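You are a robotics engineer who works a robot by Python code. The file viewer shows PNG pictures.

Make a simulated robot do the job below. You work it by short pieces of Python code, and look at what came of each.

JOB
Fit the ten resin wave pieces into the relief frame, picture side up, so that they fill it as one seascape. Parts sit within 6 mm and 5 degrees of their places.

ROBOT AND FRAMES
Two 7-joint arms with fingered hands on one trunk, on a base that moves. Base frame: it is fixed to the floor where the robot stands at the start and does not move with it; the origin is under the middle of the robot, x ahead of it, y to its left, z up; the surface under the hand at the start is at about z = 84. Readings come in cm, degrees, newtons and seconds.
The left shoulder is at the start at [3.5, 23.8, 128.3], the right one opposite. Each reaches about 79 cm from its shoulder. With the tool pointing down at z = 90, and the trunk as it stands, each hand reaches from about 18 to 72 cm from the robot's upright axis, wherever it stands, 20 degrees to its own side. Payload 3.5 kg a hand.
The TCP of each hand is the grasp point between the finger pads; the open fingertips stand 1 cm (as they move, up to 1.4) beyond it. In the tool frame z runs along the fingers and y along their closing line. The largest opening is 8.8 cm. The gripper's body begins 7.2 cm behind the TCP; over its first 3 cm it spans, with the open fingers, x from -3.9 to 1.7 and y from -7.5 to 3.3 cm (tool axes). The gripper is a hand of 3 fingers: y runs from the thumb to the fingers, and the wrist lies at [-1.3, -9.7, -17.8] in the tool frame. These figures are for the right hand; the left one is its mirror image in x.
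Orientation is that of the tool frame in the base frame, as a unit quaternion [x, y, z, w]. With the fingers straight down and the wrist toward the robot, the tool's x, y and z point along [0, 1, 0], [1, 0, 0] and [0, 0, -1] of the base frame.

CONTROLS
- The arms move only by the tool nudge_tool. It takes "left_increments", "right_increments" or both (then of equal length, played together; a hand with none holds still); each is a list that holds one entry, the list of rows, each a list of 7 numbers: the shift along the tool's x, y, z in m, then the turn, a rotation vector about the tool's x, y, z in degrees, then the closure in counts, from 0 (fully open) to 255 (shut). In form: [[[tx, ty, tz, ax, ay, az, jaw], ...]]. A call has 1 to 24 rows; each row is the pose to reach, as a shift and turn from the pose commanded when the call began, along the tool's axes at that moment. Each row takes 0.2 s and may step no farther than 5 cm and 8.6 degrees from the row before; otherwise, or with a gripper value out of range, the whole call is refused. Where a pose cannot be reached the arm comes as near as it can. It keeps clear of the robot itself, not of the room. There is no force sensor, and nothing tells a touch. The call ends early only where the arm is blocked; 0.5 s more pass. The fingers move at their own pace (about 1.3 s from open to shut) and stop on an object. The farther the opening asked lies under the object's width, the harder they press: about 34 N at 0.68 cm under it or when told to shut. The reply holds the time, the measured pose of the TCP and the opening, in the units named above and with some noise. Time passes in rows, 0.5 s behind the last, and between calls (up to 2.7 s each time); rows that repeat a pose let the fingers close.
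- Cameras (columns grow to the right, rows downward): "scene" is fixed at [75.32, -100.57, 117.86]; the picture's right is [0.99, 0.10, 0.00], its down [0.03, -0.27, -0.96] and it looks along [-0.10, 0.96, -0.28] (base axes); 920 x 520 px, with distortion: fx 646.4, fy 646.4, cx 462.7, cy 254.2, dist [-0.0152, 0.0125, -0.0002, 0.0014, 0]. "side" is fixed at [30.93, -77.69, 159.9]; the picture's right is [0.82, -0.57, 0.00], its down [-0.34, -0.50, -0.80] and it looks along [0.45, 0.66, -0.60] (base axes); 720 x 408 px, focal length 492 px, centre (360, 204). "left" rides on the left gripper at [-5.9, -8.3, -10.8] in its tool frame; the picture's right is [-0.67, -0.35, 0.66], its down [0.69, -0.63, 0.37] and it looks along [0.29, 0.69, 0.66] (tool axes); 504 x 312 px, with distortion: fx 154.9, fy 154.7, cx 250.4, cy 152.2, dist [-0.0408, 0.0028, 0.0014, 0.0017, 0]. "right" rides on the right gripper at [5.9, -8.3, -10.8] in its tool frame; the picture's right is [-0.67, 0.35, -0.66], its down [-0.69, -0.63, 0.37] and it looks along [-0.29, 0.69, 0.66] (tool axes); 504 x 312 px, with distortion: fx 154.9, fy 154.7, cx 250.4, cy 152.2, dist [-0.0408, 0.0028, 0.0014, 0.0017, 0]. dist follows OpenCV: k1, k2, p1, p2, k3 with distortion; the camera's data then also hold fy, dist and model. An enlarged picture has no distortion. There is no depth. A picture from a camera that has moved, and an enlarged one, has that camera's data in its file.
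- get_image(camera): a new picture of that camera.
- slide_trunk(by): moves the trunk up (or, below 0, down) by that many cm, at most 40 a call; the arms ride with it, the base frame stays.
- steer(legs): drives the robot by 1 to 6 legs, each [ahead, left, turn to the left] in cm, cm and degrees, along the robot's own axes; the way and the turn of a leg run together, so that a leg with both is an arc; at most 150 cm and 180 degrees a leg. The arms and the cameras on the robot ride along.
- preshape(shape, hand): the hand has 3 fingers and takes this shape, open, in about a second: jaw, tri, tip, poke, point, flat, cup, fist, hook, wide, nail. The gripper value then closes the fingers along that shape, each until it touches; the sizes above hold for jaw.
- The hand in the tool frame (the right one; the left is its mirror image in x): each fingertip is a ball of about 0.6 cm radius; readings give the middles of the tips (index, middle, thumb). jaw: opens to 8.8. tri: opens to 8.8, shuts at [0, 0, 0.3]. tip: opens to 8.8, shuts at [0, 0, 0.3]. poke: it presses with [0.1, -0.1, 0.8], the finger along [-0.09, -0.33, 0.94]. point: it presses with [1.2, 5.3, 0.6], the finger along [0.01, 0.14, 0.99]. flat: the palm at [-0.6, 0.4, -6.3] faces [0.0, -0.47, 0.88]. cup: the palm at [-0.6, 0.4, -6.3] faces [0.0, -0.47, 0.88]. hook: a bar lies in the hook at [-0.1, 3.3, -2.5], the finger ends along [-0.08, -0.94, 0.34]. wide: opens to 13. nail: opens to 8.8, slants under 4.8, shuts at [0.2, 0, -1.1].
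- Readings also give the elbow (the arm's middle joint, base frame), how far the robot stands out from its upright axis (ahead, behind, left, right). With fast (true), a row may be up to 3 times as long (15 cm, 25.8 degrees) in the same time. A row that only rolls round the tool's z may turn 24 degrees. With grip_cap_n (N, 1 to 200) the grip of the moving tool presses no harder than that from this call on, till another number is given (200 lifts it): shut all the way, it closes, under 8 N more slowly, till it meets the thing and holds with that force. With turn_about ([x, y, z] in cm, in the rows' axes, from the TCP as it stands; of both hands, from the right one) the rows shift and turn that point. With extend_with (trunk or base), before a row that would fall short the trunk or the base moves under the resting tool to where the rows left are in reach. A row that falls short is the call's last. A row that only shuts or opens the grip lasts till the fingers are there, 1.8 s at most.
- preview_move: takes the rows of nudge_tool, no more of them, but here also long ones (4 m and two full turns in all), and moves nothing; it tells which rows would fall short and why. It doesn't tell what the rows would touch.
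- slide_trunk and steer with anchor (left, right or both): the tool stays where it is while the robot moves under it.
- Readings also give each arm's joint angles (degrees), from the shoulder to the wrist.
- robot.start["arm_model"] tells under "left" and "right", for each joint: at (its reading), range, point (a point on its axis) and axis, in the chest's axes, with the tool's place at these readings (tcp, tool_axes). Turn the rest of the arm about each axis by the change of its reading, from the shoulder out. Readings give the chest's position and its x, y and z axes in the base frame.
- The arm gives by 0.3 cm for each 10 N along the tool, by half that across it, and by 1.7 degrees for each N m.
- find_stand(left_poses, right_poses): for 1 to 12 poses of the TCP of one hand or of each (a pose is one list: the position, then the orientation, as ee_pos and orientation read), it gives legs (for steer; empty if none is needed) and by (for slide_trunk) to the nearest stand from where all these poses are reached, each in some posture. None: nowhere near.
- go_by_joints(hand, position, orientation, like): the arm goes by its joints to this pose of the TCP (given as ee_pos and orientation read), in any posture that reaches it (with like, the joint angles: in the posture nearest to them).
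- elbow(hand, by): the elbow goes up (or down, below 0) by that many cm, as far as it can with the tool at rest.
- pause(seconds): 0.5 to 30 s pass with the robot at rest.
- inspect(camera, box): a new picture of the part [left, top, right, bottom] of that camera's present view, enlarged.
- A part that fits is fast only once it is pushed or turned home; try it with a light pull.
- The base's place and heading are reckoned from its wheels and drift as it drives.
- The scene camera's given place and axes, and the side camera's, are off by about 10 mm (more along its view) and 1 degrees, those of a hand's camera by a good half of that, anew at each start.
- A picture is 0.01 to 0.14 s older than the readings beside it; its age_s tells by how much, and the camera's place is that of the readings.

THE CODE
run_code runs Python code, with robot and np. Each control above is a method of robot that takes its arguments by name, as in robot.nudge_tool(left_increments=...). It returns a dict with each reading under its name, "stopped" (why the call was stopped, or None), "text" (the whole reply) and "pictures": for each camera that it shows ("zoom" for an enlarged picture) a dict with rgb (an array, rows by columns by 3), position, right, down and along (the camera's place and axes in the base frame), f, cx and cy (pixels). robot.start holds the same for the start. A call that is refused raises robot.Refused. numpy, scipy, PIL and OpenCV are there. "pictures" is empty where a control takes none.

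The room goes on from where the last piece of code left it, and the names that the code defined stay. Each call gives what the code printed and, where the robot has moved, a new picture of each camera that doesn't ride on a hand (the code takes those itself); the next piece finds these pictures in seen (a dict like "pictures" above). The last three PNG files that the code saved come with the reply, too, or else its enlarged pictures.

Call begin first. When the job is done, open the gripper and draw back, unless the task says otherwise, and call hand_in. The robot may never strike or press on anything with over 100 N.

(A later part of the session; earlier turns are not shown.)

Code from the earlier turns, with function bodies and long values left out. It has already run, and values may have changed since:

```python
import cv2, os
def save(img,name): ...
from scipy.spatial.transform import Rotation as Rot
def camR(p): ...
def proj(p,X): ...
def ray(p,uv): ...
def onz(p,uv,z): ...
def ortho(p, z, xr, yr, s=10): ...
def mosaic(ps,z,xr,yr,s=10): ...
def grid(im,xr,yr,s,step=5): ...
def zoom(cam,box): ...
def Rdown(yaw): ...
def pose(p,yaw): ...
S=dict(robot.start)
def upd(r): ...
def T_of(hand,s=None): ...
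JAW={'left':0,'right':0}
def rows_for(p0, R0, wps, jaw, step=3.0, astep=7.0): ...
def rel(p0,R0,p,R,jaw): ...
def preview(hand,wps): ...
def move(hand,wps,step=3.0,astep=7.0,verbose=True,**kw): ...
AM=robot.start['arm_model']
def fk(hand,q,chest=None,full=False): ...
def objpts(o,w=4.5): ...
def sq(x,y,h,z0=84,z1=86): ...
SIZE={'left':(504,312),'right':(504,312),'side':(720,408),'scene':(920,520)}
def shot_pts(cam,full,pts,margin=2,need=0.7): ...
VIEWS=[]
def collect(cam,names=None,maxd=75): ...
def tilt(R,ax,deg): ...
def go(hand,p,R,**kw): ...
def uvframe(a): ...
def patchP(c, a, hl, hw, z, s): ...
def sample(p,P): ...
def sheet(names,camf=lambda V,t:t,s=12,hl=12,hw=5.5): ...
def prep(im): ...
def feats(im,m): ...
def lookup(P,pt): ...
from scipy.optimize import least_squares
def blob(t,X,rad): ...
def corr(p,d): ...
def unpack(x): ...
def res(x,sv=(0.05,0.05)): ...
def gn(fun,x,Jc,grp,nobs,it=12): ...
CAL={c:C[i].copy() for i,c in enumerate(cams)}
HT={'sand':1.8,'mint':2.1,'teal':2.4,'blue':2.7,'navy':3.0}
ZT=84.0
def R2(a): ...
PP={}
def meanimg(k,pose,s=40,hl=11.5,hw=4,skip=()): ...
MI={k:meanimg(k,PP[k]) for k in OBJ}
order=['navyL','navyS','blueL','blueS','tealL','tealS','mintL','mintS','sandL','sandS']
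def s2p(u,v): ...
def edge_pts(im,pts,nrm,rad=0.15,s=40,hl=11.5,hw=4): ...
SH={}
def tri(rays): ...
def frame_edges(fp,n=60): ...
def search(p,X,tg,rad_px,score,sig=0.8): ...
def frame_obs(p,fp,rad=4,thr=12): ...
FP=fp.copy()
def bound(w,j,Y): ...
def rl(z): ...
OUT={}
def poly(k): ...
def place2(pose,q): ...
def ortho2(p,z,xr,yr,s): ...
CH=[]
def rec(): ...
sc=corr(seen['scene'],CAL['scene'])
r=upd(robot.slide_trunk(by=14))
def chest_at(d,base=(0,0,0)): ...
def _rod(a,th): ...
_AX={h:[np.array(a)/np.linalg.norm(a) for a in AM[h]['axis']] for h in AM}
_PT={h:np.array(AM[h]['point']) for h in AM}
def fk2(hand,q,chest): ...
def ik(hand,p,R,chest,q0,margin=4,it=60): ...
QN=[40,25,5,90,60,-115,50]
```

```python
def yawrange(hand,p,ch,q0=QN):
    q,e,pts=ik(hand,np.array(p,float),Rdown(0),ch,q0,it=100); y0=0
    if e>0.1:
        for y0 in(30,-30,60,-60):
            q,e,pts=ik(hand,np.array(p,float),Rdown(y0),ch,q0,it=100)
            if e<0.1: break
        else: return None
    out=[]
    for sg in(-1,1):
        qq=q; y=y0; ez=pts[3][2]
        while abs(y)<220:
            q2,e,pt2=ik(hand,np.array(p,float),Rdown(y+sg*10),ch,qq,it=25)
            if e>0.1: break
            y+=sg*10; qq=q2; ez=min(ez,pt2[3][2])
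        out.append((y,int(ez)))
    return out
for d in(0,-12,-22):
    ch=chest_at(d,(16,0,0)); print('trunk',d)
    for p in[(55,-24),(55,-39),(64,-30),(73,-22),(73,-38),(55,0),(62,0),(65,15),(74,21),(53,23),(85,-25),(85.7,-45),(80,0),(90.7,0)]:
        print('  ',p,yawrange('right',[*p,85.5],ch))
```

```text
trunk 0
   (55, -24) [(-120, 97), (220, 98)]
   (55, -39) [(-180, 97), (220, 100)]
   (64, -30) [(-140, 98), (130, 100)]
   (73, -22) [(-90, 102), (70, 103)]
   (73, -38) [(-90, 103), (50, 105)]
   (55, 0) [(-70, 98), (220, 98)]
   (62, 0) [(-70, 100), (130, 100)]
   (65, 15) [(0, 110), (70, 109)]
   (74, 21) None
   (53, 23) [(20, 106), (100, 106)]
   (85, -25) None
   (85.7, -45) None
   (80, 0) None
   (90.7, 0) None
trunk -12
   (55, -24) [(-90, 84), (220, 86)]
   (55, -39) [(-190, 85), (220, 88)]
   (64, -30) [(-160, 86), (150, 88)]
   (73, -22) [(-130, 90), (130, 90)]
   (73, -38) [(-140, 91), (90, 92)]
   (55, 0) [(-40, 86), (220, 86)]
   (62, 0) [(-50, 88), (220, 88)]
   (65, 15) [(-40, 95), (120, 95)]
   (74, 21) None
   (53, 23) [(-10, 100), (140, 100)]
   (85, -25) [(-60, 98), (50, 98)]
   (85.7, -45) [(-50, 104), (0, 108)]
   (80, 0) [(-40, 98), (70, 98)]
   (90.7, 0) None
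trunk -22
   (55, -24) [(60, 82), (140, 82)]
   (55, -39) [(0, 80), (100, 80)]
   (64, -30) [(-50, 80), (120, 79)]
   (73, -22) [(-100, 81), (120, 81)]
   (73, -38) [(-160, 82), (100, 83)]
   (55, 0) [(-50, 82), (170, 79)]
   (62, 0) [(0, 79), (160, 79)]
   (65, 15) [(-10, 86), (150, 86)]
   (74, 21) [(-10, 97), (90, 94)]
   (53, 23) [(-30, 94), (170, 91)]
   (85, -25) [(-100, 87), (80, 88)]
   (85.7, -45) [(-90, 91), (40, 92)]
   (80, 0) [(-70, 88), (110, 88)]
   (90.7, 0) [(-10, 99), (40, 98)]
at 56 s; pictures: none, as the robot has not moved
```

```python
go('left',[35,42,104],Rdown(30)); go('right',[15,-52,102],Rdown(-70))
r=upd(robot.slide_trunk(by=8)); rec()
go('left',[12,52,108],Rdown(70)); go('right',[12,-52,108],Rdown(-70)); rec()
print(S['left_elbow'],S['right_elbow'])
l=robot.get_image(camera='left')['pictures']['left']; r=robot.get_image(camera='right')['pictures']['right']
save(cv2.resize(np.vstack([l['rgb'],r['rgb']]),None,fx=2,fy=2,interpolation=cv2.INTER_CUBIC),'h.png')
```

```text
left [ 34.79  42.08 104.06] err [-0.21  0.08  0.06] 0.4 q [70.0, 134.1, -59.5, 142.1, 98.1, -68.5, 91.6]
PREVIEW right hand would fall short: row 1 (row 1: joint 4, 6 at its end (1 is at the shoulder); short by 6.0 cm and 0.0 degrees; the last pose is in reach with the trunk moved by -10.0 cm; with extend_with the robot looks for a place from which the rows are in reach)
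right fingertips at the last pose, as now bent (base frame): [[17.2, -56.4, 101.8], [15.9, -57.0, 101.7], [13.3, -47.3, 101.9]]
[-29.0, 16.4] [-0.78, -0.02, 121.44] [0.9973, 0.0, -0.0733] [40.3, 23.0, 53.4, 58.6] [34.87, 42.11, 111.92] [14.59, -52.0, 125.89] [-66.4, 73.5, 114.2, 129.7, 158.7, -160.9, 143.1]
PREVIEW left hand would fall short: row 1 (row 1: joint 2, 4 at its end (1 is at the shoulder); short by 18.8 cm and 30.0 degrees; the last pose is in reach with the trunk moved by -10.0 cm; with extend_with the robot looks for a place from which the rows are in reach)
left fingertips at the last pose, as now bent (base frame): [[14.2, 56.4, 107.9], [12.9, 56.9, 107.8], [10.4, 47.2, 108.0]]
PREVIEW right hand would fall short: row 1 (row 1: joint 4 at its end (1 is at the shoulder); short by 7.7 cm and 0.0 degrees; the last pose is in reach with the trunk moved by -10.0 cm; with extend_with the robot looks for a place from which the rows are in reach)
right fingertips at the last pose, as now bent (base frame): [[14.2, -56.5, 107.8], [12.9, -57.1, 107.7], [10.3, -47.4, 107.9]]
[-29.0, 16.4] [-0.78, -0.02, 121.44] [0.9973, 0.0, -0.0733] [40.3, 23.0, 53.4, 58.6] [34.87, 42.11, 111.92] [14.59, -52.0, 125.89] [-66.4, 73.5, 114.2, 129.7, 158.7, -160.9, 143.1]
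[0.6, 45.89, 141.85] [-12.07, -50.57, 126.98]
at 60 s; pictures: scene, side, h.png
```

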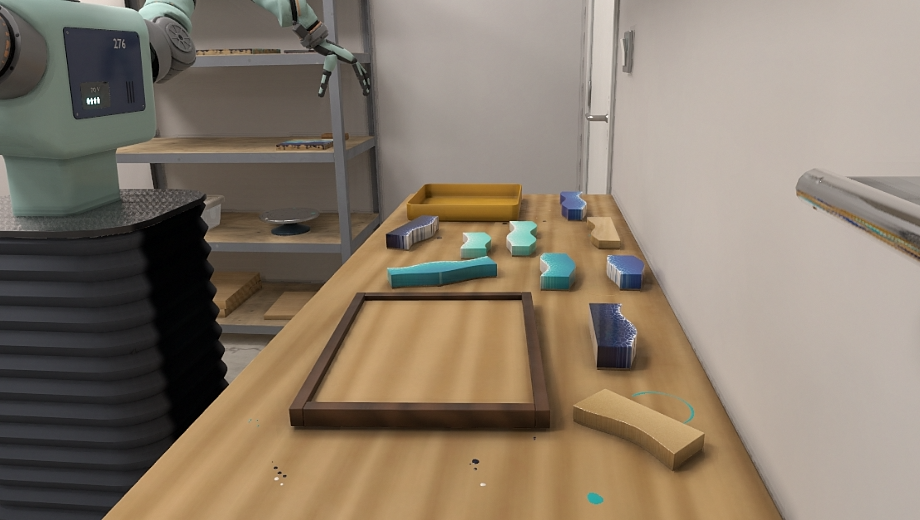

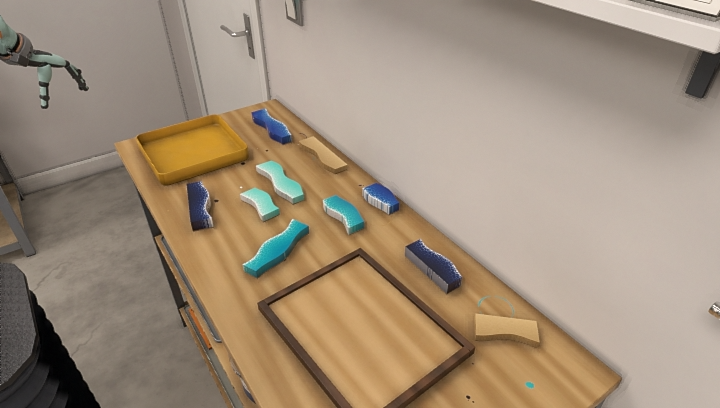

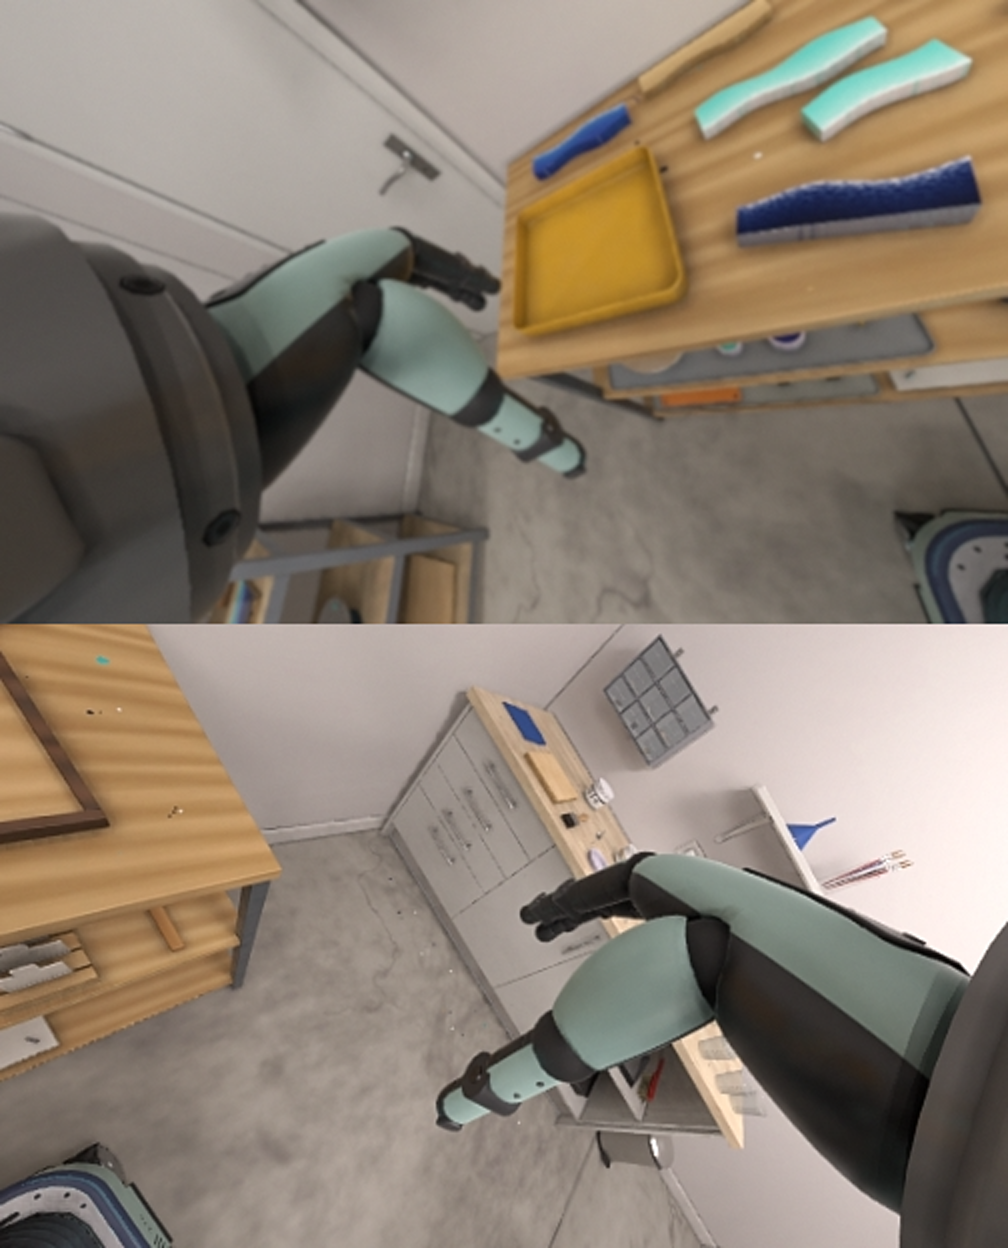

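```python
rc=corr(r,CAL['right'])
for z in(5,15,25): print(z,onz(rc,np.array([[47.5,261.5],[15,275],[80,290]]),z).round(1).tolist())
def chest_now(): return np.array(S['chest position']),np.array(S['chest axes']).T
def gj(hand,p,R,like=None):
    if like is None:
        like,e,pts=ik(hand,np.array(p,float),R,chest_now(),QN,it=100); print('ik',like.round(0),round(e,2),'elbow',pts[3].round(0))
    r=upd(robot.go_by_joints(hand=hand,position=[float(a) for a in p],orientation=[float(a) for a in R.as_quat()],like=[float(a) for a in like]))
    print(r['stopped'],S[hand+'_ee_pos'],S[hand+'_joint angles'],S[hand+'_elbow'])
gj('left',[52,25,104],Rdown(0)); gj('right',[52,-25,104],Rdown(0)); rec()
```

```text
5 [[21.1, -18.2, 5.0], [23.5, -8.4, 5.0], [0.1, -21.7, 5.0]]
15 [[20.8, -20.1, 15.0], [23.0, -11.0, 15.0], [1.5, -23.3, 15.0]]
25 [[20.6, -21.9, 25.0], [22.5, -13.6, 25.0], [2.8, -24.9, 25.0]]
ik [  39.   20.    4.  111.   69. -138.   66.] 0.01 elbow [ 24.  32. 100.]
None [51.94, 25.05, 103.91] [40.0, 36.5, -8.4, 111.5, 77.2, -127.1, 74.7] [23.71, 38.86, 104.04]
ik [  39.   20.    4.  111.   69. -138.   66.] 0.01 elbow [ 24. -32. 100.]
None [52.08, -25.03, 103.92] [39.7, 35.8, -7.6, 112.1, 77.2, -128.1, 74.8] [23.81, -38.66, 103.48]
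[-29.0, 16.4] [-0.44, 0.08, 121.51] [0.9971, 0.0001, -0.0756] [58.4, 23.0, 46.4, 46.1] [52.09, 24.95, 103.94] [52.08, -25.03, 103.92] [39.7, 35.8, -7.6, 112.1, 77.2, -128.1, 74.8]
at 66 s; pictures: scene, side
```

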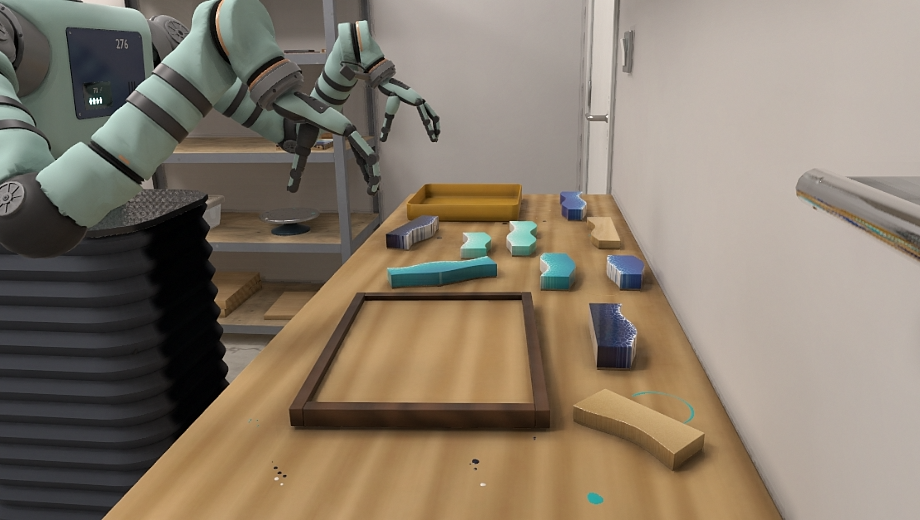

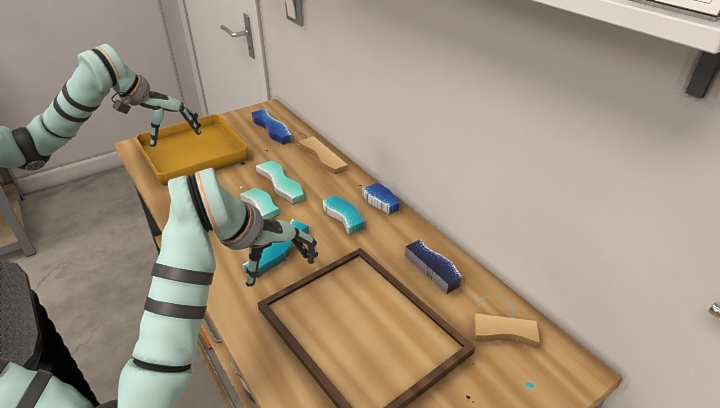

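```python
r=upd(robot.steer(legs=[[15.8,-3,0]])); print(r['text'])
upd(robot.pause(seconds=1))
n0=len(VIEWS)
collect('right',maxd=55); collect('left',maxd=55)
save(np.vstack([VIEWS[-2]['full']['rgb'],VIEWS[-1]['full']['rgb']]),'h.png')
```

```text
clock: 68.3
left_ee_pos: [67.86, 21.96, 103.91]
left_orientation: [0.707, 0.707, -0.001, -0.002]
left_opening: 8.79
left_shape: jaw
left_fingertips: [[-0.5, 4.83, 0.24], [0.87, 5.0, 0.35], [0.02, -4.95, 0.09]]
left_joint angles: [39.9, 36.6, -8.3, 112.2, 77.7, -127.7, 75.2]
left_elbow: [39.7, 35.99, 103.94]
right_ee_pos: [67.65, -28.04, 103.99]
right_orientation: [0.709, 0.706, 0.0, -0.003]
right_opening: 8.79
right_shape: jaw
right_fingertips: [[0.52, 4.81, 0.24], [-0.93, 4.99, 0.26], [-0.03, -4.99, 0.11]]
right_joint angles: [39.8, 35.8, -7.6, 112.2, 77.3, -128.2, 75.0]
right_elbow: [39.23, -41.67, 103.75]
trunk travel left (down, up): [-29.0, 16.4]
robot x, y, heading: [15.65, -3.07, -0.2]
stands out: [58.5, 25.9, 46.4, 46.1]
chest position: [15.33, -3.03, 121.52]
chest axes: [[0.9971, -0.0017, -0.0764], [0.0017, 1.0, 0.0001], [0.0764, -0.0003, 0.9971]]
12 right ['blueS', 'navyS', 'sandS', 'tealS', 'fFL', 'fFR', 'sp2']
13 left ['sandL', 'blueS', 'tealS', 'mintL', 'mintS', 'sp3']
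at 69 s; pictures: scene, side, h.png
```

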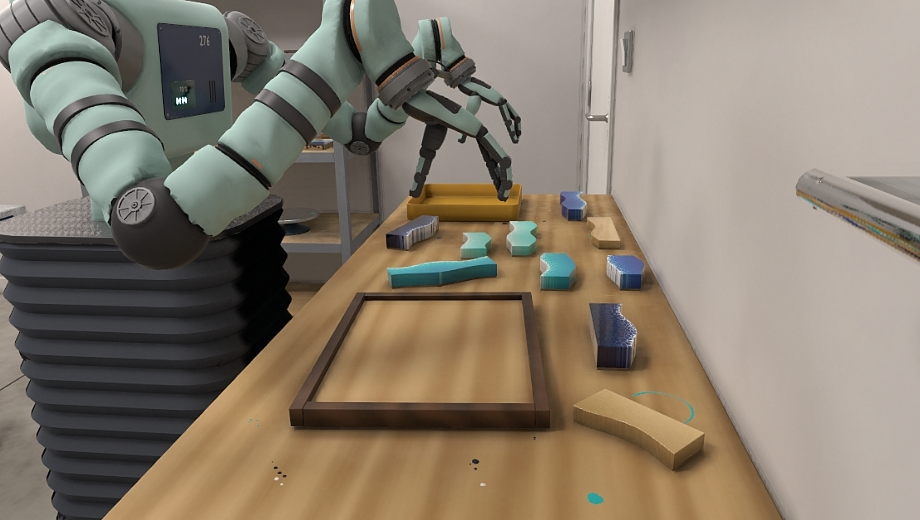

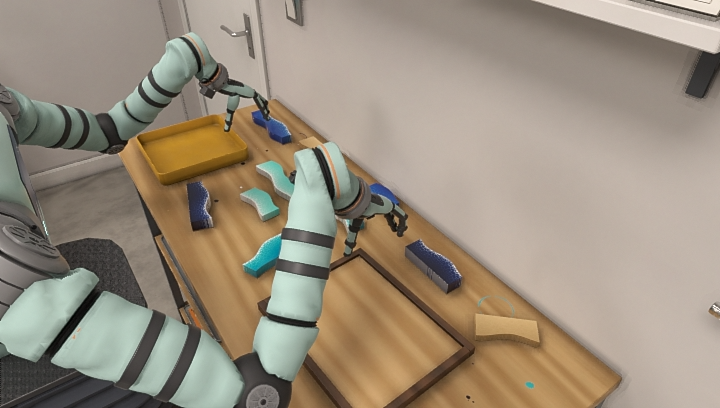

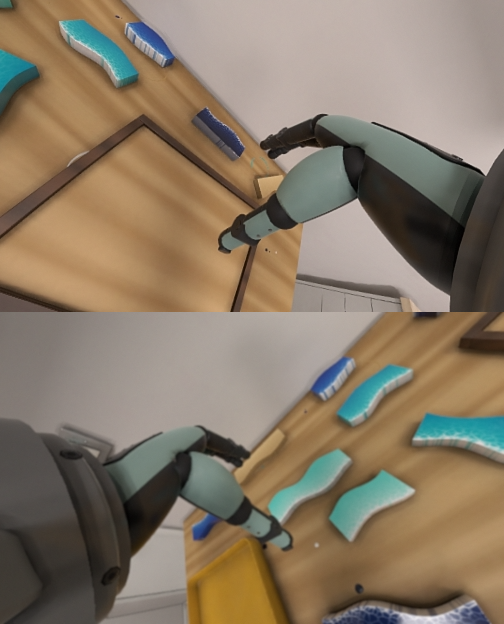

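```python
def M4(p,R):
    T=np.eye(4); T[:3,:3]=R.as_matrix() if isinstance(R,Rot) else R; T[:3,3]=p; return T
def flat(x,y,a,z): return M4([x,y,z],Rot.from_euler('z',a,degrees=True))
def app(T,X): return np.asarray(X)@T[:3,:3].T+T[:3,3]
def inv(T): return np.linalg.inv(T)
def desc(T):
    e=Rot.from_matrix(T[:3,:3]).as_euler('ZYX',degrees=True); return 'xyz %.2f %.2f %.2f yaw %.2f pitch %.2f roll %.2f'%(*T[:3,3],*e)
def yaw_of(T): return np.degrees(np.arctan2(T[1,0],T[0,0]))
def dT(d): return M4(d[:3],Rot.from_rotvec(np.radians(d[3:6])))
def xcam(p,T):
    q=dict(p); q['position']=app(T,p['position']); R=camR(p)@T[:3,:3].T; q['right'],q['down'],q['along']=R; return q
PT={k:flat(*PP[k],ZT) for k in order}
TF=flat(FP[0],FP[1],FP[2],85.5)
def Hk(k): return HT[k[:4]]
def topgrid(k,pad=0,s=40):
    return patchP((0,0),0,11.5+pad,4+pad,Hk(k),s)
def hp(im):
    g=im[...,0].astype(np.float32); b=cv2.GaussianBlur(g,(0,0),1.5)-cv2.GaussianBlur(g,(0,0),7)
    return b/(np.sqrt(cv2.GaussianBlur(b*b,(0,0),14))+1.5)
TM={}
for k in order:
    m=np.zeros((320,920),np.uint8); pl=poly(k); cv2.fillPoly(m,[np.int32(np.c_[(11.5-pl[:,1])*40,(4-pl[:,0])*40])],1)
    dist=cv2.distanceTransform(m,cv2.DIST_L2,5); cs=[]
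    for Y in np.arange(SH[k]['r']+.7,SH[k]['l']-.65,0.7):
        xb=np.interp(Y,OUT[k]['b'][:,1],OUT[k]['b'][:,0])
        for dx in(0.75,1.45,2.15): cs.append((int((4-xb-dx)*40),int((11.5-Y)*40)))
    TM[k]=dict(h=hp(MI[k]),m=dist>8,cs=cs)
def outline(k,step=0.3):
    P=[];N=[];sd=[]
    t,b=OUT[k]['t'],OUT[k]['b']
    for nm,c in(('t',t),('l',np.array([t[-1],b[-1]])),('b',b[::-1]),('r',np.array([b[0],t[0]]))):
        L=np.r_[0,np.cumsum(np.linalg.norm(np.diff(c,axis=0),axis=1))]; ss=np.arange(0.25,L[-1]-0.2,step)
        f=lambda s_:np.c_[np.interp(s_,L,c[:,0]),np.interp(s_,L,c[:,1])]
        tg=f(ss+.1)-f(ss-.1); tg/=np.linalg.norm(tg,axis=1,keepdims=True); P.append(f(ss)); N.append(np.c_[tg[:,1],-tg[:,0]]); sd+=[nm]*len(ss)
    return np.vstack(P),np.vstack(N),np.array(sd)
OL={k:outline(k) for k in order}
def coarse(k,T,p,rad=2.0,angs=(-6,-4,-2,0,2,4,6)):
    best=(-1,None); pad=rad
    for a in angs:
        Ta=T@flat(0,0,a,0); im,m=sample(p,app(Ta,topgrid(k,pad)))
        if k[:4]!='sand':
            h=hp(im)*m; t=(TM[k]['h']*TM[k]['m']).astype(np.float32)
            sc=cv2.matchTemplate(h.astype(np.float32),t,cv2.TM_CCORR)/(t*t).sum()
        else:
            g=cv2.GaussianBlur(im.astype(np.float32).mean(-1),(0,0),2); gv,gu=np.gradient(g); me=cv2.erode(m.astype(np.uint8),np.ones((9,9)))
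            n=int(round(2*pad*40))+1; sc=np.zeros((n,n),np.float32); P,N,_=OL[k]
            for q,nn in zip(P,N):
                v,u=int((4-q[0])*40),int((11.5-q[1])*40)
                sc+=np.clip((gv[v:v+n,u:u+n]*nn[0]+gu[v:v+n,u:u+n]*nn[1])*me[v:v+n,u:u+n],-1,2.5)
            sc/=2.5*len(P)
        v,u=np.unravel_index(sc.argmax(),sc.shape)
        if sc.max()>best[0]: best=(sc.max(),Ta@flat(pad-v/40,pad-u/40,0,0))
    return best
def tex_obs(k,T,p,rad=0.3,thr=0.6):
    if k[:4]=='sand': return np.zeros((0,3)),np.zeros((0,2))
    r=int(rad*40); pad=2; im,m=sample(p,app(T,topgrid(k,pad))); h=hp(im).astype(np.float32); o=pad*40; X=[];Y=[]; w=20
    for v,u in TM[k]['cs']:
        if not m[o+v-w:o+v+w,o+u-w:o+u+w].all(): continue
        sc=cv2.matchTemplate(h[o+v-w-r:o+v+w+r,o+u-w-r:o+u+w+r],TM[k]['h'][v-w:v+w,u-w:u+w].astype(np.float32),cv2.TM_CCOEFF_NORMED)
        j,i=np.unravel_index(sc.argmax(),sc.shape)
        if sc[j,i]<thr or j in(0,2*r) or i in(0,2*r): continue
        dj=.5*(sc[j-1,i]-sc[j+1,i])/(sc[j-1,i]-2*sc[j,i]+sc[j+1,i]); di=.5*(sc[j,i-1]-sc[j,i+1])/(sc[j,i-1]-2*sc[j,i]+sc[j,i+1])
        X.append([4-v/40,11.5-u/40,Hk(k)]); Y.append([4-(v+j+dj-r)/40,11.5-(u+i+di-r)/40,Hk(k)])
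    if len(X)<4: return np.zeros((0,3)),np.zeros((0,2))
    return np.array(X),proj(p,app(T,np.array(Y)))
def edge_obs(k,T,p,rad=0.15,thr=4):
    P,N,sd=OL[k]; X=np.c_[P,np.full(len(P),Hk(k))]; Xw=app(T,X); tg=np.c_[-N[:,1],N[:,0],0*N[:,0]]@T[:3,:3].T
    dist=np.linalg.norm(Xw.mean(0)-p['position']); rp=float(np.clip(round(rad*p['f']/dist),2,14))
    if k[:4]=='sand':
        uv0=proj(p,Xw); t2=proj(p,Xw+.05*tg)-uv0; out=proj(p,Xw+.05*np.c_[N,0*N[:,0]]@T[:3,:3].T)-uv0
        sg=np.sign(t2[:,1]*out[:,0]-t2[:,0]*out[:,1])[:,None]
        uv,nn,g,ok=search(p,Xw,tg,rp,lambda d:-sg*d.mean(-1))
    else:
        uv,nn,g,ok=search(p,Xw,tg,rp,lambda d:np.linalg.norm(d,axis=-1)/1.7); ok&=sd!='b'
    ok&=g>thr
    return X[ok],uv[ok],nn[ok]
def piece_obs(k,T,p,rad): return tex_obs(k,T,p,max(rad,0.15))+edge_obs(k,T,p,min(rad,0.25))
def piece_res(T,p,ob,we=0.5):
    X,uv,Xe,uve,nn=ob; out=[np.zeros(0)]
    if len(X): out.append((proj(p,app(T,X))-uv).ravel())
    if len(Xe): out.append(((proj(p,app(T,Xe))-uve)*nn).sum(1)*(we if len(X) else 1))
    return np.concatenate(out)
FE=None
def frame_res(p,ob):
    E=frame_edges(FP); return np.concatenate([np.zeros(0)]+[((proj(p,E[ei][1][ix])-uv)*nn).sum(1) for ei,ix,uv,nn in ob])
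WO=np.eye(4)
def cam_w(cam,t):
    q=corr(t,CAL[cam]); return xcam(q,WO) if cam in('left','right') else q
for i in(12,13):
    V=VIEWS[i]
    for k in order:
        if k in V['tiles']:
            p=cam_w(V['cam'],V['tiles'][k]); sc,T=coarse(k,PT[k],p,angs=(-2,0,2)); ob=piece_obs(k,T,p,0.3); print(i,k,round(sc,2),(T[:2,3]-PT[k][:2,3]),len(ob[0]),len(ob[2]))
```

```text
12 navyS 0.98 [-0.024  0.075] 54 69
12 blueS 0.98 [0.053 0.199] 39 55
12 tealS 0.94 [0.004 0.2  ] 48 67
12 sandS 0.75 [-0.107  0.069] 0 79
13 blueS 0.97 [-0.099  0.076] 39 55
13 tealS 0.96 [-0.074  0.051] 48 67
13 mintL 0.91 [-0.049  0.051] 75 81
13 mintS 0.86 [-0.029  0.048] 42 64
13 sandL 0.96 [-0.151 -0.072] 0 149
at 69 s; pictures: none, as the robot has not moved
```

```python
def jaw(hand,c,n=1,**kw):
    JAW[hand]=c; r=upd(robot.nudge_tool(**{hand+'_increments':[[[0,0,0,0,0,0,float(c)]]*n]},**kw)); return r
JT=[]
for c in(0,40,70,90,110,130,150,180,220,255):
    jaw('right',c,2); JT.append((c,S['right_opening'],np.array(S['right_fingertips']))); print(c,S['right_opening'],S['right_fingertips'])
    if c==130: z1=zoom('scene',[390,100,550,215])
z2=zoom('scene',[390,100,550,215])
jaw('right',80)
save(z1['rgb'],'z1.png'); save(z2['rgb'],'z2.png')
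```

```text
0 8.79 [[0.52, 4.81, 0.24], [-0.93, 4.99, 0.26], [-0.03, -4.99, 0.11]]
40 7.37 [[0.55, 3.66, 0.53], [-0.9, 3.91, 0.4], [0.03, -3.19, 0.48]]
70 6.4 [[0.43, 3.75, 0.39], [-0.9, 3.8, 0.31], [0.03, -3.95, 0.23]]
90 5.58 [[0.61, 3.37, 0.32], [-0.86, 3.43, 0.38], [0.03, -3.38, 0.16]]
110 4.89 [[0.53, 3.14, 0.31], [-0.86, 3.09, 0.21], [-0.01, -3.12, 0.38]]
130 4.21 [[0.48, 2.64, 0.3], [-0.88, 2.7, 0.31], [-0.05, -2.79, 0.25]]
150 3.63 [[0.47, 2.42, 0.32], [-0.9, 2.38, 0.31], [-0.02, -2.52, 0.22]]
180 2.32 [[0.47, 1.66, 0.33], [-0.9, 1.85, 0.36], [0.01, -1.65, 0.24]]
220 1.25 [[0.47, 1.1, 0.35], [-0.97, 1.19, 0.31], [0.03, -1.2, 0.25]]
255 0.0 [[0.48, -0.15, 0.34], [-0.87, 0.07, 0.21], [-0.1, 0.08, 0.0]]
at 80 s; pictures: scene, side, z1.png, z2.png
```

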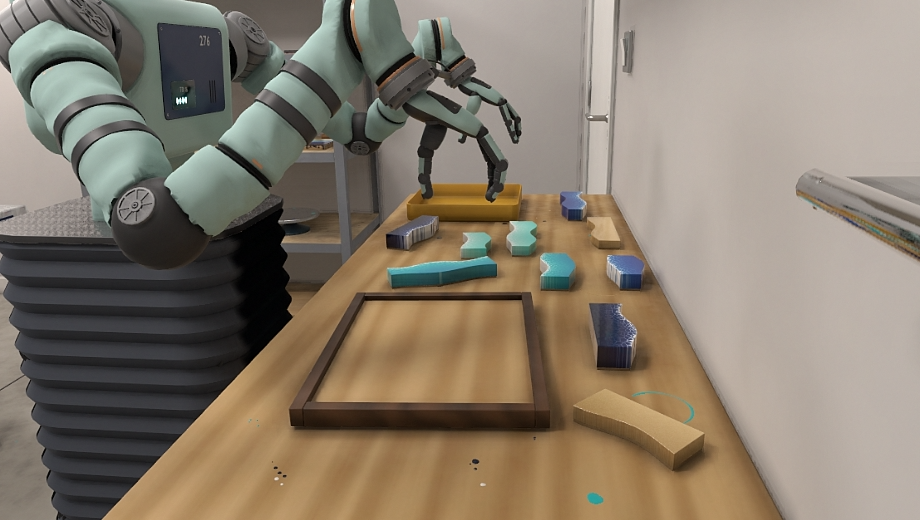

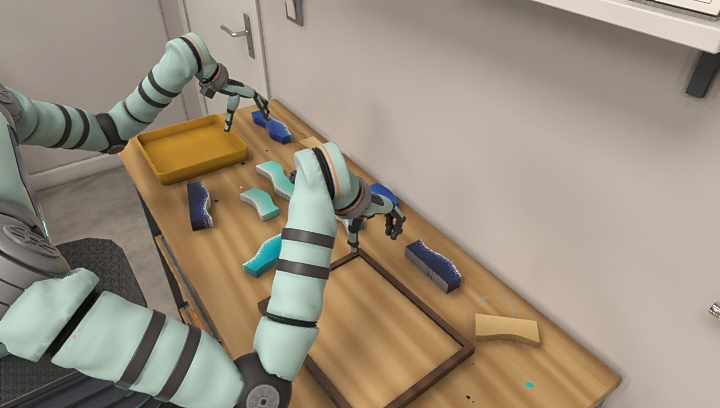

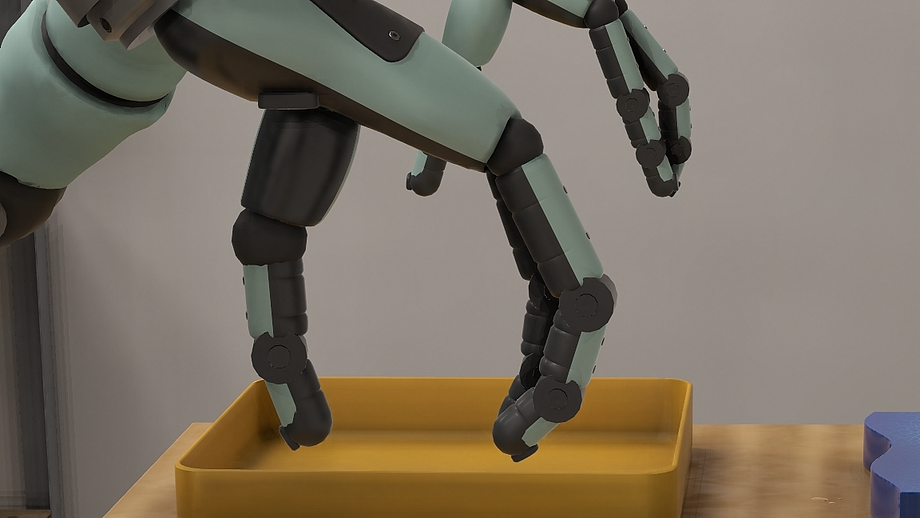

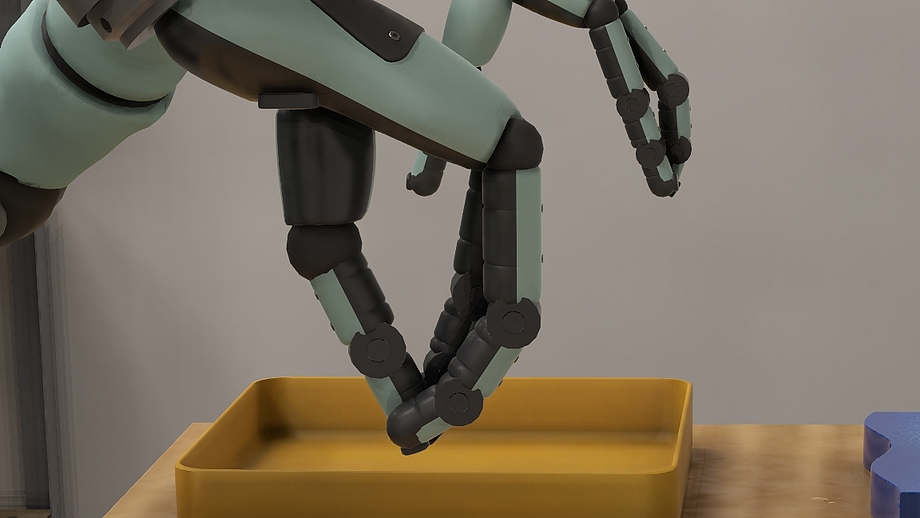

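```python
sd_=corr(seen['side'],CAL['side']); sc=corr(seen['scene'],CAL['scene'])
rc=corr(r_ if False else robot.start['pictures']['side'],CAL['side'])
za=zoom('scene',[600,15,700,85]); zb=zoom('side',[240,0,360,68]); save(za['rgb'],'z1.png'); save(zb['rgb'],'z2.png')
from matplotlib.path import Path
def grip_opts(k):
    t,b=OUT[k]['t'],OUT[k]['b']; w=t[:,0]-b[:,0]; Yc=(t[:,1]*w).sum()/w.sum(); Xc=((t[:,0]+b[:,0])/2*w).sum()/w.sum()
    st=np.gradient(t[:,0],t[:,1]); sb=np.gradient(b[:,0],b[:,1])
    print(k,'com %.2f %.2f'%(Xc,Yc),' '.join('[%+.1f: w%.1f t%+.0f b%+.0f]'%(d,np.interp(Yc+d,t[:,1],w),np.degrees(np.arctan(np.interp(Yc+d,t[:,1],st))),np.degrees(np.arctan(np.interp(Yc+d,t[:,1],sb)))) for d in(-2,-1,0,1,2)))
    return np.array([Xc,Yc])
COM={k:grip_opts(k) for k in order}
def TH(hand): p,R=T_of(hand); return M4(p,R)
def fine(hand,p,R,tol=0.03,atol=0.15,n=4,verbose=True):
    for i in range(n):
        p0,R0=T_of(hand); e=np.linalg.norm(p-p0); ea=np.degrees((R0.inv()*R).magnitude())
        if e<tol and ea<atol: break
        if e>1.0 or ea>3: print('fine: far off',e,ea); return False
        row=rel(p0,R0,np.asarray(p,float),R,JAW[hand]); r=upd(robot.nudge_tool(**{hand+'_increments':[[row,row]]}))
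        if r['stopped']: print(r['text']); return False
    p0,R0=T_of(hand)
    if verbose: print('fine',i,(p0-p).round(2),np.degrees((R0*R.inv()).as_rotvec()).round(2),'elbow',S[hand+'_elbow'])
    return True
go('left',[74,34,112],Rdown(0)); go('right',[74,-36,104],Rdown(20))
fine('right',np.array([74,-36,104]),Rdown(20))
fine('right',np.array([74.1,-36,104]),Rdown(20))
fine('right',np.array([74.1,-36.1,104]),Rdown(20.5))
fine('right',np.array([74,-36,103.9]),Rdown(20))
```

```text
Traceback (most recent call last):
  File "code26", line 5, in <module>
    from matplotlib.path import Path
ModuleNotFoundError: No module named 'matplotlib'
at 80 s; pictures: z1.png, z2.png
```

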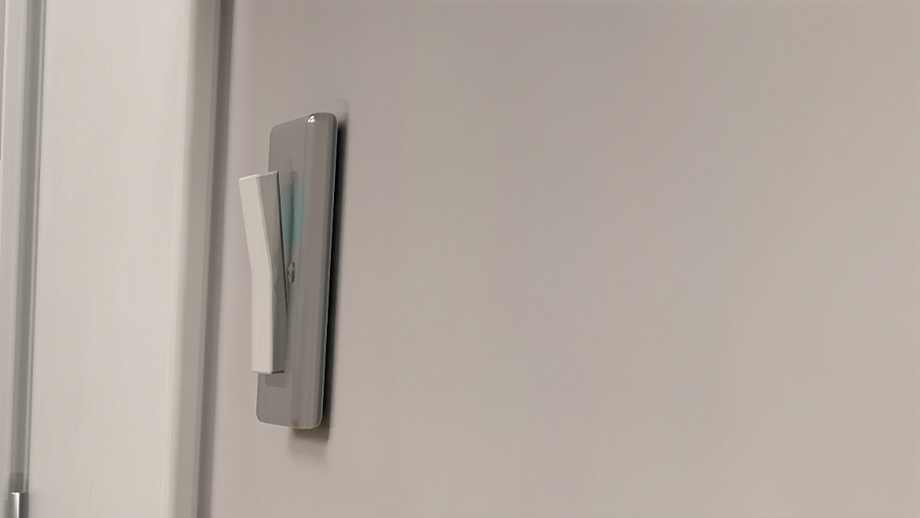

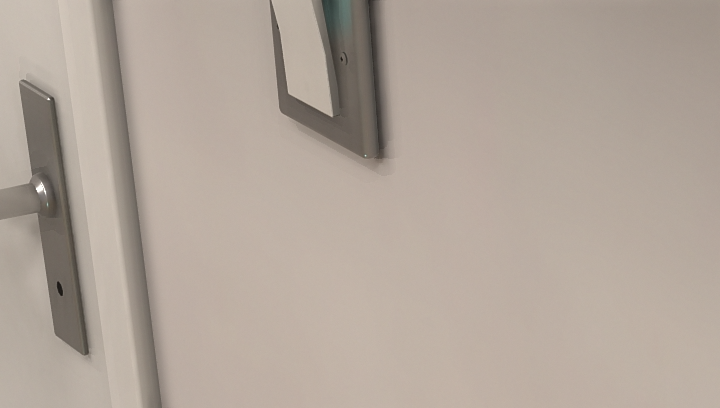

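```python
a_=corr(za,CAL['scene']); b_=corr(zb,CAL['side'])
print('screw',tri([(a_['position'],ray(a_,np.array([[291.,272]]))[0]),(b_['position'],ray(b_,np.array([[343.,59]]))[0])]))
print('back corner',tri([(a_['position'],ray(a_,np.array([[321.,425]]))[0]),(b_['position'],ray(b_,np.array([[380.,154]]))[0])]))
def grip_opts(k):
    t,b=OUT[k]['t'],OUT[k]['b']; w=t[:,0]-b[:,0]; Yc=(t[:,1]*w).sum()/w.sum(); Xc=((t[:,0]+b[:,0])/2*w).sum()/w.sum()
    st=np.gradient(t[:,0],t[:,1]); sb=np.gradient(b[:,0],b[:,1])
    print(k,'com %.2f %.2f'%(Xc,Yc),' '.join('[%+.1f: w%.1f t%+.0f b%+.0f]'%(d,np.interp(Yc+d,t[:,1],w),np.degrees(np.arctan(np.interp(Yc+d,t[:,1],st))),np.degrees(np.arctan(np.interp(Yc+d,t[:,1],sb)))) for d in(-2,-1,0,1,2)))
    return np.array([Xc,Yc])
COM={k:grip_opts(k) for k in order}
def TH(hand): p,R=T_of(hand); return M4(p,R)
def fine(hand,p,R,tol=0.03,atol=0.15,n=4,verbose=True):
    p=np.asarray(p,float)
    for i in range(n):
        p0,R0=T_of(hand); e=np.linalg.norm(p-p0); ea=np.degrees((R0.inv()*R).magnitude())
        if e<tol and ea<atol: break
        if e>1.0 or ea>3: print('fine: far off',e,ea); return False
        row=rel(p0,R0,p,R,JAW[hand]); r=upd(robot.nudge_tool(**{hand+'_increments':[[row,row]]}))
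        if r['stopped']: print(r['text']); return False
    p0,R0=T_of(hand)
    if verbose: print('fine',i,(p0-p).round(2),np.degrees((R0*R.inv()).as_rotvec()).round(2),'elbow',S[hand+'_elbow'])
    return True
go('left',[74,34,112],Rdown(0)); go('right',[74,-36,104],Rdown(20))
fine('right',np.array([74,-36,104]),Rdown(20))
fine('right',np.array([74.1,-36,104]),Rdown(20))
fine('right',np.array([74.1,-36.1,104]),Rdown(20.5))
fine('right',np.array([74,-36,103.9]),Rdown(20))
```

```text
screw (array([ 95.604,  45.586, 119.263]), array([0.016, 0.016]))
back corner (array([ 96.559,  44.563, 115.079]), array([0.031, 0.031]))
navyL com -0.04 -0.06 [-2.0: w5.0 t+0 b-2] [-1.0: w4.9 t+0 b+8] [+0.0: w4.7 t+0 b+16] [+1.0: w4.4 t+0 b+19] [+2.0: w4.1 t+0 b+16]
navyS com -0.16 0.14 [-2.0: w4.1 t+0 b-17] [-1.0: w4.5 t+0 b-18] [+0.0: w4.8 t+0 b-14] [+1.0: w5.0 t+0 b-6] [+2.0: w5.0 t+0 b+5]
blueL com 0.18 -0.28 [-2.0: w3.4 t-7 b-10] [-1.0: w3.5 t+3 b-14] [+0.0: w3.9 t+12 b-15] [+1.0: w4.5 t+18 b-13] [+2.0: w5.0 t+19 b-8]
blueS com 0.11 0.37 [-2.0: w4.4 t+18 b-16] [-1.0: w5.0 t+14 b-15] [+0.0: w5.4 t+5 b-12] [+1.0: w5.5 t-6 b-6] [+2.0: w5.4 t-14 b+1]
tealL com 0.31 0.06 [-2.0: w5.5 t+6 b-12] [-1.0: w5.6 t-1 b-1] [+0.0: w5.4 t-8 b+11] [+1.0: w5.0 t-13 b+18] [+2.0: w4.4 t-16 b+19]
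tealS com 0.43 0.11 [-2.0: w4.2 t+11 b+2] [-1.0: w4.4 t+5 b-10] [+0.0: w4.7 t-2 b-18] [+1.0: w5.0 t-8 b-20] [+2.0: w5.1 t-13 b-15]
mintL com 0.26 0.14 [-2.0: w4.8 t-20 b+9] [-1.0: w4.3 t-14 b+15] [+0.0: w3.8 t-4 b+17] [+1.0: w3.6 t+8 b+15] [+2.0: w3.6 t+17 b+10]
mintS com 0.52 0.05 [-2.0: w4.1 t+19 b+16] [-1.0: w4.2 t+19 b+13] [+0.0: w4.3 t+13 b+6] [+1.0: w4.4 t+2 b-2] [+2.0: w4.4 t-10 b-10]
sandL com 0.07 -0.06 [-2.0: w3.8 t-3 b+0] [-1.0: w3.8 t+5 b+0] [+0.0: w4.0 t+13 b+0] [+1.0: w4.3 t+17 b+0] [+2.0: w4.6 t+17 b+0]
sandS com -0.27 -0.12 [-2.0: w4.3 t-17 b+0] [-1.0: w4.1 t-14 b+0] [+0.0: w3.9 t-8 b+0] [+1.0: w3.8 t+1 b+0] [+2.0: w3.9 t+9 b+0]
left [ 74.04  33.85 111.89] err [ 0.04 -0.15 -0.11] 0.18 q [52.1, 45.0, 2.3, 87.5, 82.7, -122.5, 52.7]
right [ 73.95 -36.21 104.  ] err [-0.05 -0.21  0.  ] 0.26 q [44.4, 39.8, 1.8, 87.0, 82.6, -109.5, 28.1]
fine 3 [-0.17  0.03 -0.05] [-0.22  0.29  0.11] elbow [41.24, -43.03, 106.62]
fine 3 [-0.12 -0.06  0.02] [ 0.09 -0.07  0.04] elbow [41.08, -42.93, 106.19]
fine 3 [ 0.01 -0.01  0.  ] [ 0.09 -0.07  0.02] elbow [41.27, -42.59, 106.62]
fine 3 [-0.09 -0.07 -0.02] [-0.03  0.16  0.11] elbow [40.8, -43.15, 106.33]
at 94 s; pictures: scene, side
```

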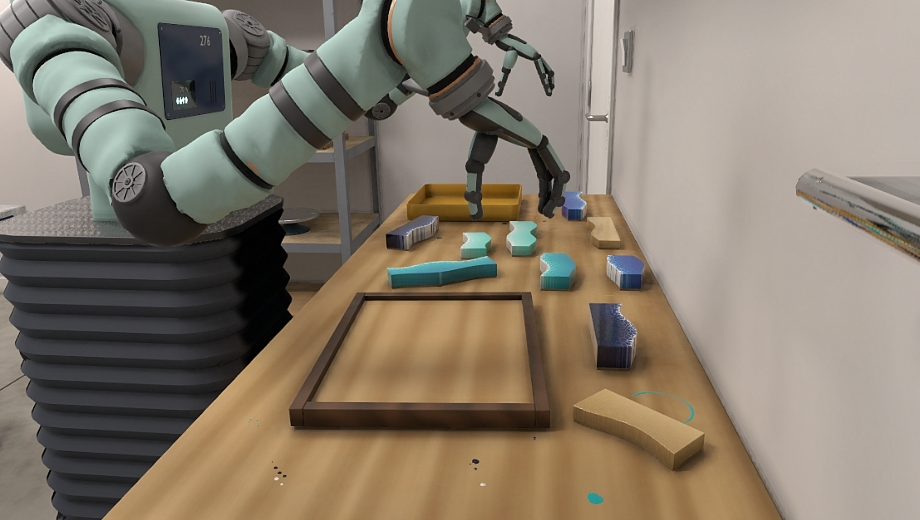

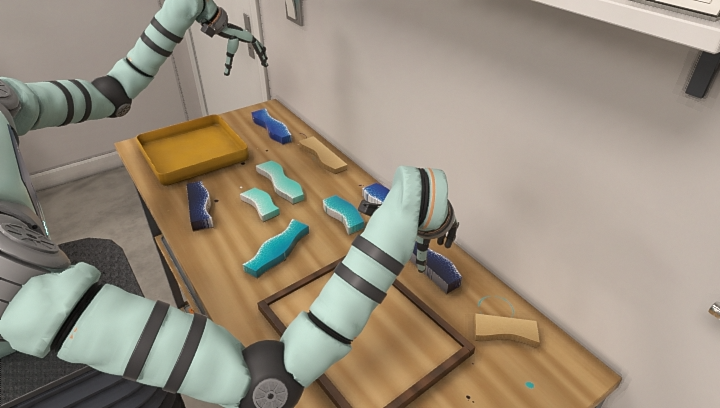

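```python
CMD={h:TH(h) for h in('left','right')}
TOOLCAM={}
for h in('left','right'):
    Ts=[]
    for V in VIEWS:
        if V['cam']==h:
            p,R=T_of(h,V['S']); Ts.append(inv(M4(p,R))@M4(V['full']['position'],camR(V['full']).T))
    TOOLCAM[h]=M4(np.mean([T[:3,3] for T in Ts],0),Rot.from_matrix([T[:3,:3] for T in Ts]).mean()); print(h,TOOLCAM[h][:3,3],np.std([T[:3,3] for T in Ts],0))
def tool_from(h,t): return M4(t['position'],camR(t).T)@inv(TOOLCAM[h])
def ppts(k,T,m=0.8):
    pl=poly(k); lo,hi=pl.min(0)-m,pl.max(0)+m
    return app(T,[[x,y,z] for x in(lo[0],hi[0]) for y in(lo[1],hi[1]) for z in(0,Hk(k))])
def shots(cam,full,pts,minf=None):
    # tiles that cover the picture of the points (clipped to the view)
    W,H=SIZE[cam]; c=(pts-full['position'])@camR(full).T; pts=pts[(c[:,2]>1)&(np.hypot(c[:,0],c[:,1])/np.maximum(c[:,2],1e-3)<2.6)]
    if len(pts)<2: return []
    uv=proj(full,pts); lo=np.maximum(uv.min(0)-3,0); hi=np.minimum(uv.max(0)+3,[W,H])
    if (hi-lo<8).any(): return []
    zf=minf or 2.5; n=np.ceil((hi-lo)/np.array([W,H])*zf).astype(int); out=[]
    for i in range(n[0]):
        for j in range(n[1]):
            a=lo+(hi-lo)*np.array([i,j])/n; b=lo+(hi-lo)*np.array([i+1,j+1])/n
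            if not((uv[:,0]>a[0]-5)&(uv[:,0]<b[0]+5)&(uv[:,1]>a[1]-5)&(uv[:,1]<b[1]+5)).any(): continue
            cc=(a+b)/2; hw=np.maximum((b-a)/2+2,[W/12,H/12]); a=np.maximum(cc-hw,0); b=np.minimum(cc+hw,[W,H])
            out.append(zoom(cam,[*np.floor(a),*np.ceil(b)]))
    return out
def dense(k,T,m=0.6):
    P,N,_=OL[k]; return np.vstack([app(T,np.c_[P+m*N,np.full(len(P),z)]) for z in(0,Hk(k))])
FRP=np.vstack([e[1] for e in frame_edges(FP,30)])
def handmask(h,p,uv):
    # True where the pixel of tile p is surely free of the hand's bulk
    x=(uv[:,0]-p['cx'])/p['f']*155+250; y=(uv[:,1]-p['cy'])/p['f']*155+152
    if h=='left': x=501-x
    return ~((x>290)&(y>105))
def locate(h,statics=(),frame=True,tiles=None,verbose=True,zf=2.0):
    # true tool pose of hand h from the frame and resting pieces
    if tiles is None:
        full=cam_w(h,robot.get_image(camera=h)['pictures'][h]); tiles={}
        if frame:
            uv=proj(full,FRP); u=uv[:,0] if h=='right' else 504-uv[:,0]; ok=(u>0)&(u<300)&(uv[:,1]>0)&(uv[:,1]<312)
            tiles['frame']=shots(h,full,FRP[ok],zf) if ok.sum()>10 else []
        for k in statics: tiles[k]=shots(h,full,dense(k,PT[k]),1.5)
    t0=[t for v in tiles.values() for t in v][0]; Tr=WO@tool_from(h,t0); d=np.zeros(6)
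    base={k:[cam_w(h,t) for t in v] for k,v in tiles.items()}
    allt=[p for v in base.values() for p in v]
    def E(d): return Tr@dT(d)@inv(Tr)
    for rad in(1.0,0.4,0.25):
        OB=[]
        for k,v in base.items():
            for p in v:
                q=xcam(p,E(d))
                if k=='frame':
                    ob=frame_obs(q,FP,int(round(2+7*rad)),thr=8); ob=[(ei,ix[m],uv[m],nn[m]) for ei,ix,uv,nn in ob for m in[handmask(h,p,uv)&occl_free(q,frame_edges(FP)[ei][1][ix])] if m.sum()>2]
                    OB.append((k,p,ob))
                else: OB.append((k,p,piece_obs(k,PT[k],q,rad*0.5)))
        def rf(d):
            Ed=E(d); return np.concatenate([frame_res(xcam(p,Ed),ob) if k=='frame' else piece_res(PT[k],xcam(p,Ed),ob) for k,p,ob in OB]+[d[:3]/0.15,d[3:]/0.15])
        so=least_squares(rf,d,loss='cauchy',f_scale=0.8,diff_step=None,x_scale=0.1); d=so.x
    Tt=Tr@dT(d)
    if verbose: print('locate',h,desc(Tt@M4([0,0,0],Rdown(0).inv())),'| vs read',(Tt-Tr)[:3,3].round(2),np.degrees(Rot.from_matrix(Tt[:3,:3]@Tr[:3,:3].T).as_rotvec()).round(2),'| vs cmd',(Tt-CMD[h])[:3,3].round(2),np.degrees(Rot.from_matrix(Tt[:3,:3]@CMD[h][:3,:3].T).as_rotvec()).round(2),'n',len(so.fun),'mad %.2f'%np.median(np.abs(so.fun)))
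    return Tt,tiles
HELD={'left':None,'right':None}
def occl_free(p,X,skip=()):
    ok=np.ones(len(X),bool); o=np.asarray(p['position'])
    for k in order:
        if k in skip: continue
        Ti=inv(PT[k]); Xl=app(Ti,X); ol=app(Ti,o[None])[0]; t,b=OUT[k]['t'],OUT[k]['b']
        for z in np.linspace(0,Hk(k),7):
            s_=(z-Xl[:,2])/(ol[2]-Xl[:,2]+1e-9); Q=Xl+(ol-Xl)*s_[:,None]; m=0.15
            ins=(s_>0.002)&(s_<1)&(Q[:,1]>t[0,1]-m)&(Q[:,1]<t[-1,1]+m)&(Q[:,0]<np.interp(Q[:,1],t[:,1],t[:,0])+m)&(Q[:,0]>np.interp(Q[:,1],b[:,1],b[:,0])-m)
            ok&=~ins
    return ok
def PR(T): return T[:3,3].copy(),Rot.from_matrix(T[:3,:3])
def cmove(hand,Ts,step=3.0,astep=7.0,hold=0,tol=1.0,verbose=True,chunk=20,**kw):
    p0,R0=PR(CMD[hand]); rows=rows_for(p0,R0,[PR(T) for T in Ts],JAW[hand],step,astep); rows+=[rows[-1]]*hold
    while rows:
        ch=rows[:chunk]; rows=rows[chunk:]
        r=upd(robot.nudge_tool(**{hand+'_increments':[[rel(p0,R0,p,R,JAW[hand]) for p,R in ch]]},**kw))
        p0,R0=ch[-1]; CMD[hand]=M4(p0,R0)
        p,R=T_of(hand); e=np.linalg.norm(p-p0); ea=np.degrees((R.inv()*R0).magnitude())
        if r['stopped'] or e>tol or ea>3 or 'out of reach' in r['text']:
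            CMD[hand]=TH(hand); print(r['text']); raise RuntimeError('move ended off: %s %.2f %.2f'%(r['stopped'],e,ea))
    if verbose: print(hand,desc(CMD[hand]@M4([0,0,0],Rdown(0).inv())),'err',np.round(p-p0,2),round(ea,2),'elbow',np.round(S[hand+'_elbow']),'q',np.round(S[hand+'_joint angles']))
def TD(x,y,z,yaw): return M4([x,y,z],Rdown(yaw))
cmove('right',[TD(68,-30,96,3)])
locate('right',['navyS'])
for dx,dy,dz in[(0.1,0,0),(0.1,0.1,0),(0,0.1,-1),(0,0,-2)]:
    cmove('right',[TD(68+dx,-30+dy,96+dz,3)],hold=1); locate('right',['navyS'])
```

```text
left [ -6.02   -8.255 -10.599] [0.088 0.052 0.057]
right [  6.007  -8.31  -10.832] [0.038 0.15  0.083]
right xyz 68.00 -30.00 96.00 yaw 3.00 pitch 0.00 roll 0.00 err [-0.03  0.1  -0.01] 0.53 elbow [ 35. -41. 100.] q [  29.   31.   -5.  108.   62. -110.   53.]
locate right xyz 68.03 -30.00 95.99 yaw 3.34 pitch -0.29 roll -0.30 | vs read [ 0.1   0.   -0.01] [-0.07 -0.06 -0.07] | vs cmd [ 0.03 -0.   -0.01] [-0.28 -0.31  0.34] n 472 mad 0.03
right xyz 68.10 -30.00 96.00 yaw 3.00 pitch 0.00 roll 0.00 err [-0.03 -0.01 -0.12] 0.49 elbow [ 35. -41. 100.] q [  29.   31.   -5.  108.   62. -110.   53.]
locate right xyz 68.16 -30.03 95.93 yaw 3.42 pitch -0.20 roll -0.25 | vs read [ 0.08 -0.02 -0.04] [-0.02  0.01 -0.07] | vs cmd [ 0.06 -0.03 -0.07] [-0.24 -0.21  0.42] n 469 mad 0.02
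right xyz 68.10 -29.90 96.00 yaw 3.00 pitch 0.00 roll 0.00 err [-0.03 -0.12 -0.12] 0.47 elbow [ 35. -41. 100.] q [  29.   31.   -5.  108.   62. -110.   53.]
locate right xyz 68.18 -30.02 95.92 yaw 3.44 pitch -0.20 roll -0.25 | vs read [ 0.1  -0.01 -0.05] [-0.03  0.02 -0.07] | vs cmd [ 0.08 -0.12 -0.08] [-0.24 -0.21  0.44] n 469 mad 0.03
right xyz 68.00 -29.90 95.00 yaw 3.00 pitch 0.00 roll 0.00 err [ 0.09 -0.03 -0.1 ] 0.47 elbow [ 35. -41.  99.] q [  28.   30.   -5.  107.   60. -108.   52.]
locate right xyz 68.10 -30.02 94.85 yaw 3.45 pitch -0.17 roll -0.21 | vs read [ 0.   -0.03  0.01] [-0.1   0.05  0.03] | vs cmd [ 0.1  -0.12 -0.15] [-0.2  -0.19  0.45] n 465 mad 0.04
right xyz 68.00 -30.00 94.00 yaw 3.00 pitch 0.00 roll 0.00 err [-0.01  0.01 -0.04] 0.47 elbow [ 34. -41.  99.] q [  27.   30.   -6.  107.   59. -105.   51.]
locate right xyz 68.02 -30.09 93.89 yaw 3.42 pitch -0.22 roll -0.24 | vs read [ 0.12 -0.07  0.12] [-0.03  0.01 -0.03] | vs cmd [ 0.02 -0.09 -0.11] [-0.23 -0.23  0.42] n 454 mad 0.02
at 98 s; pictures: scene, side, 306_zoom.png, 307_zoom.png, 308_zoom.png
```

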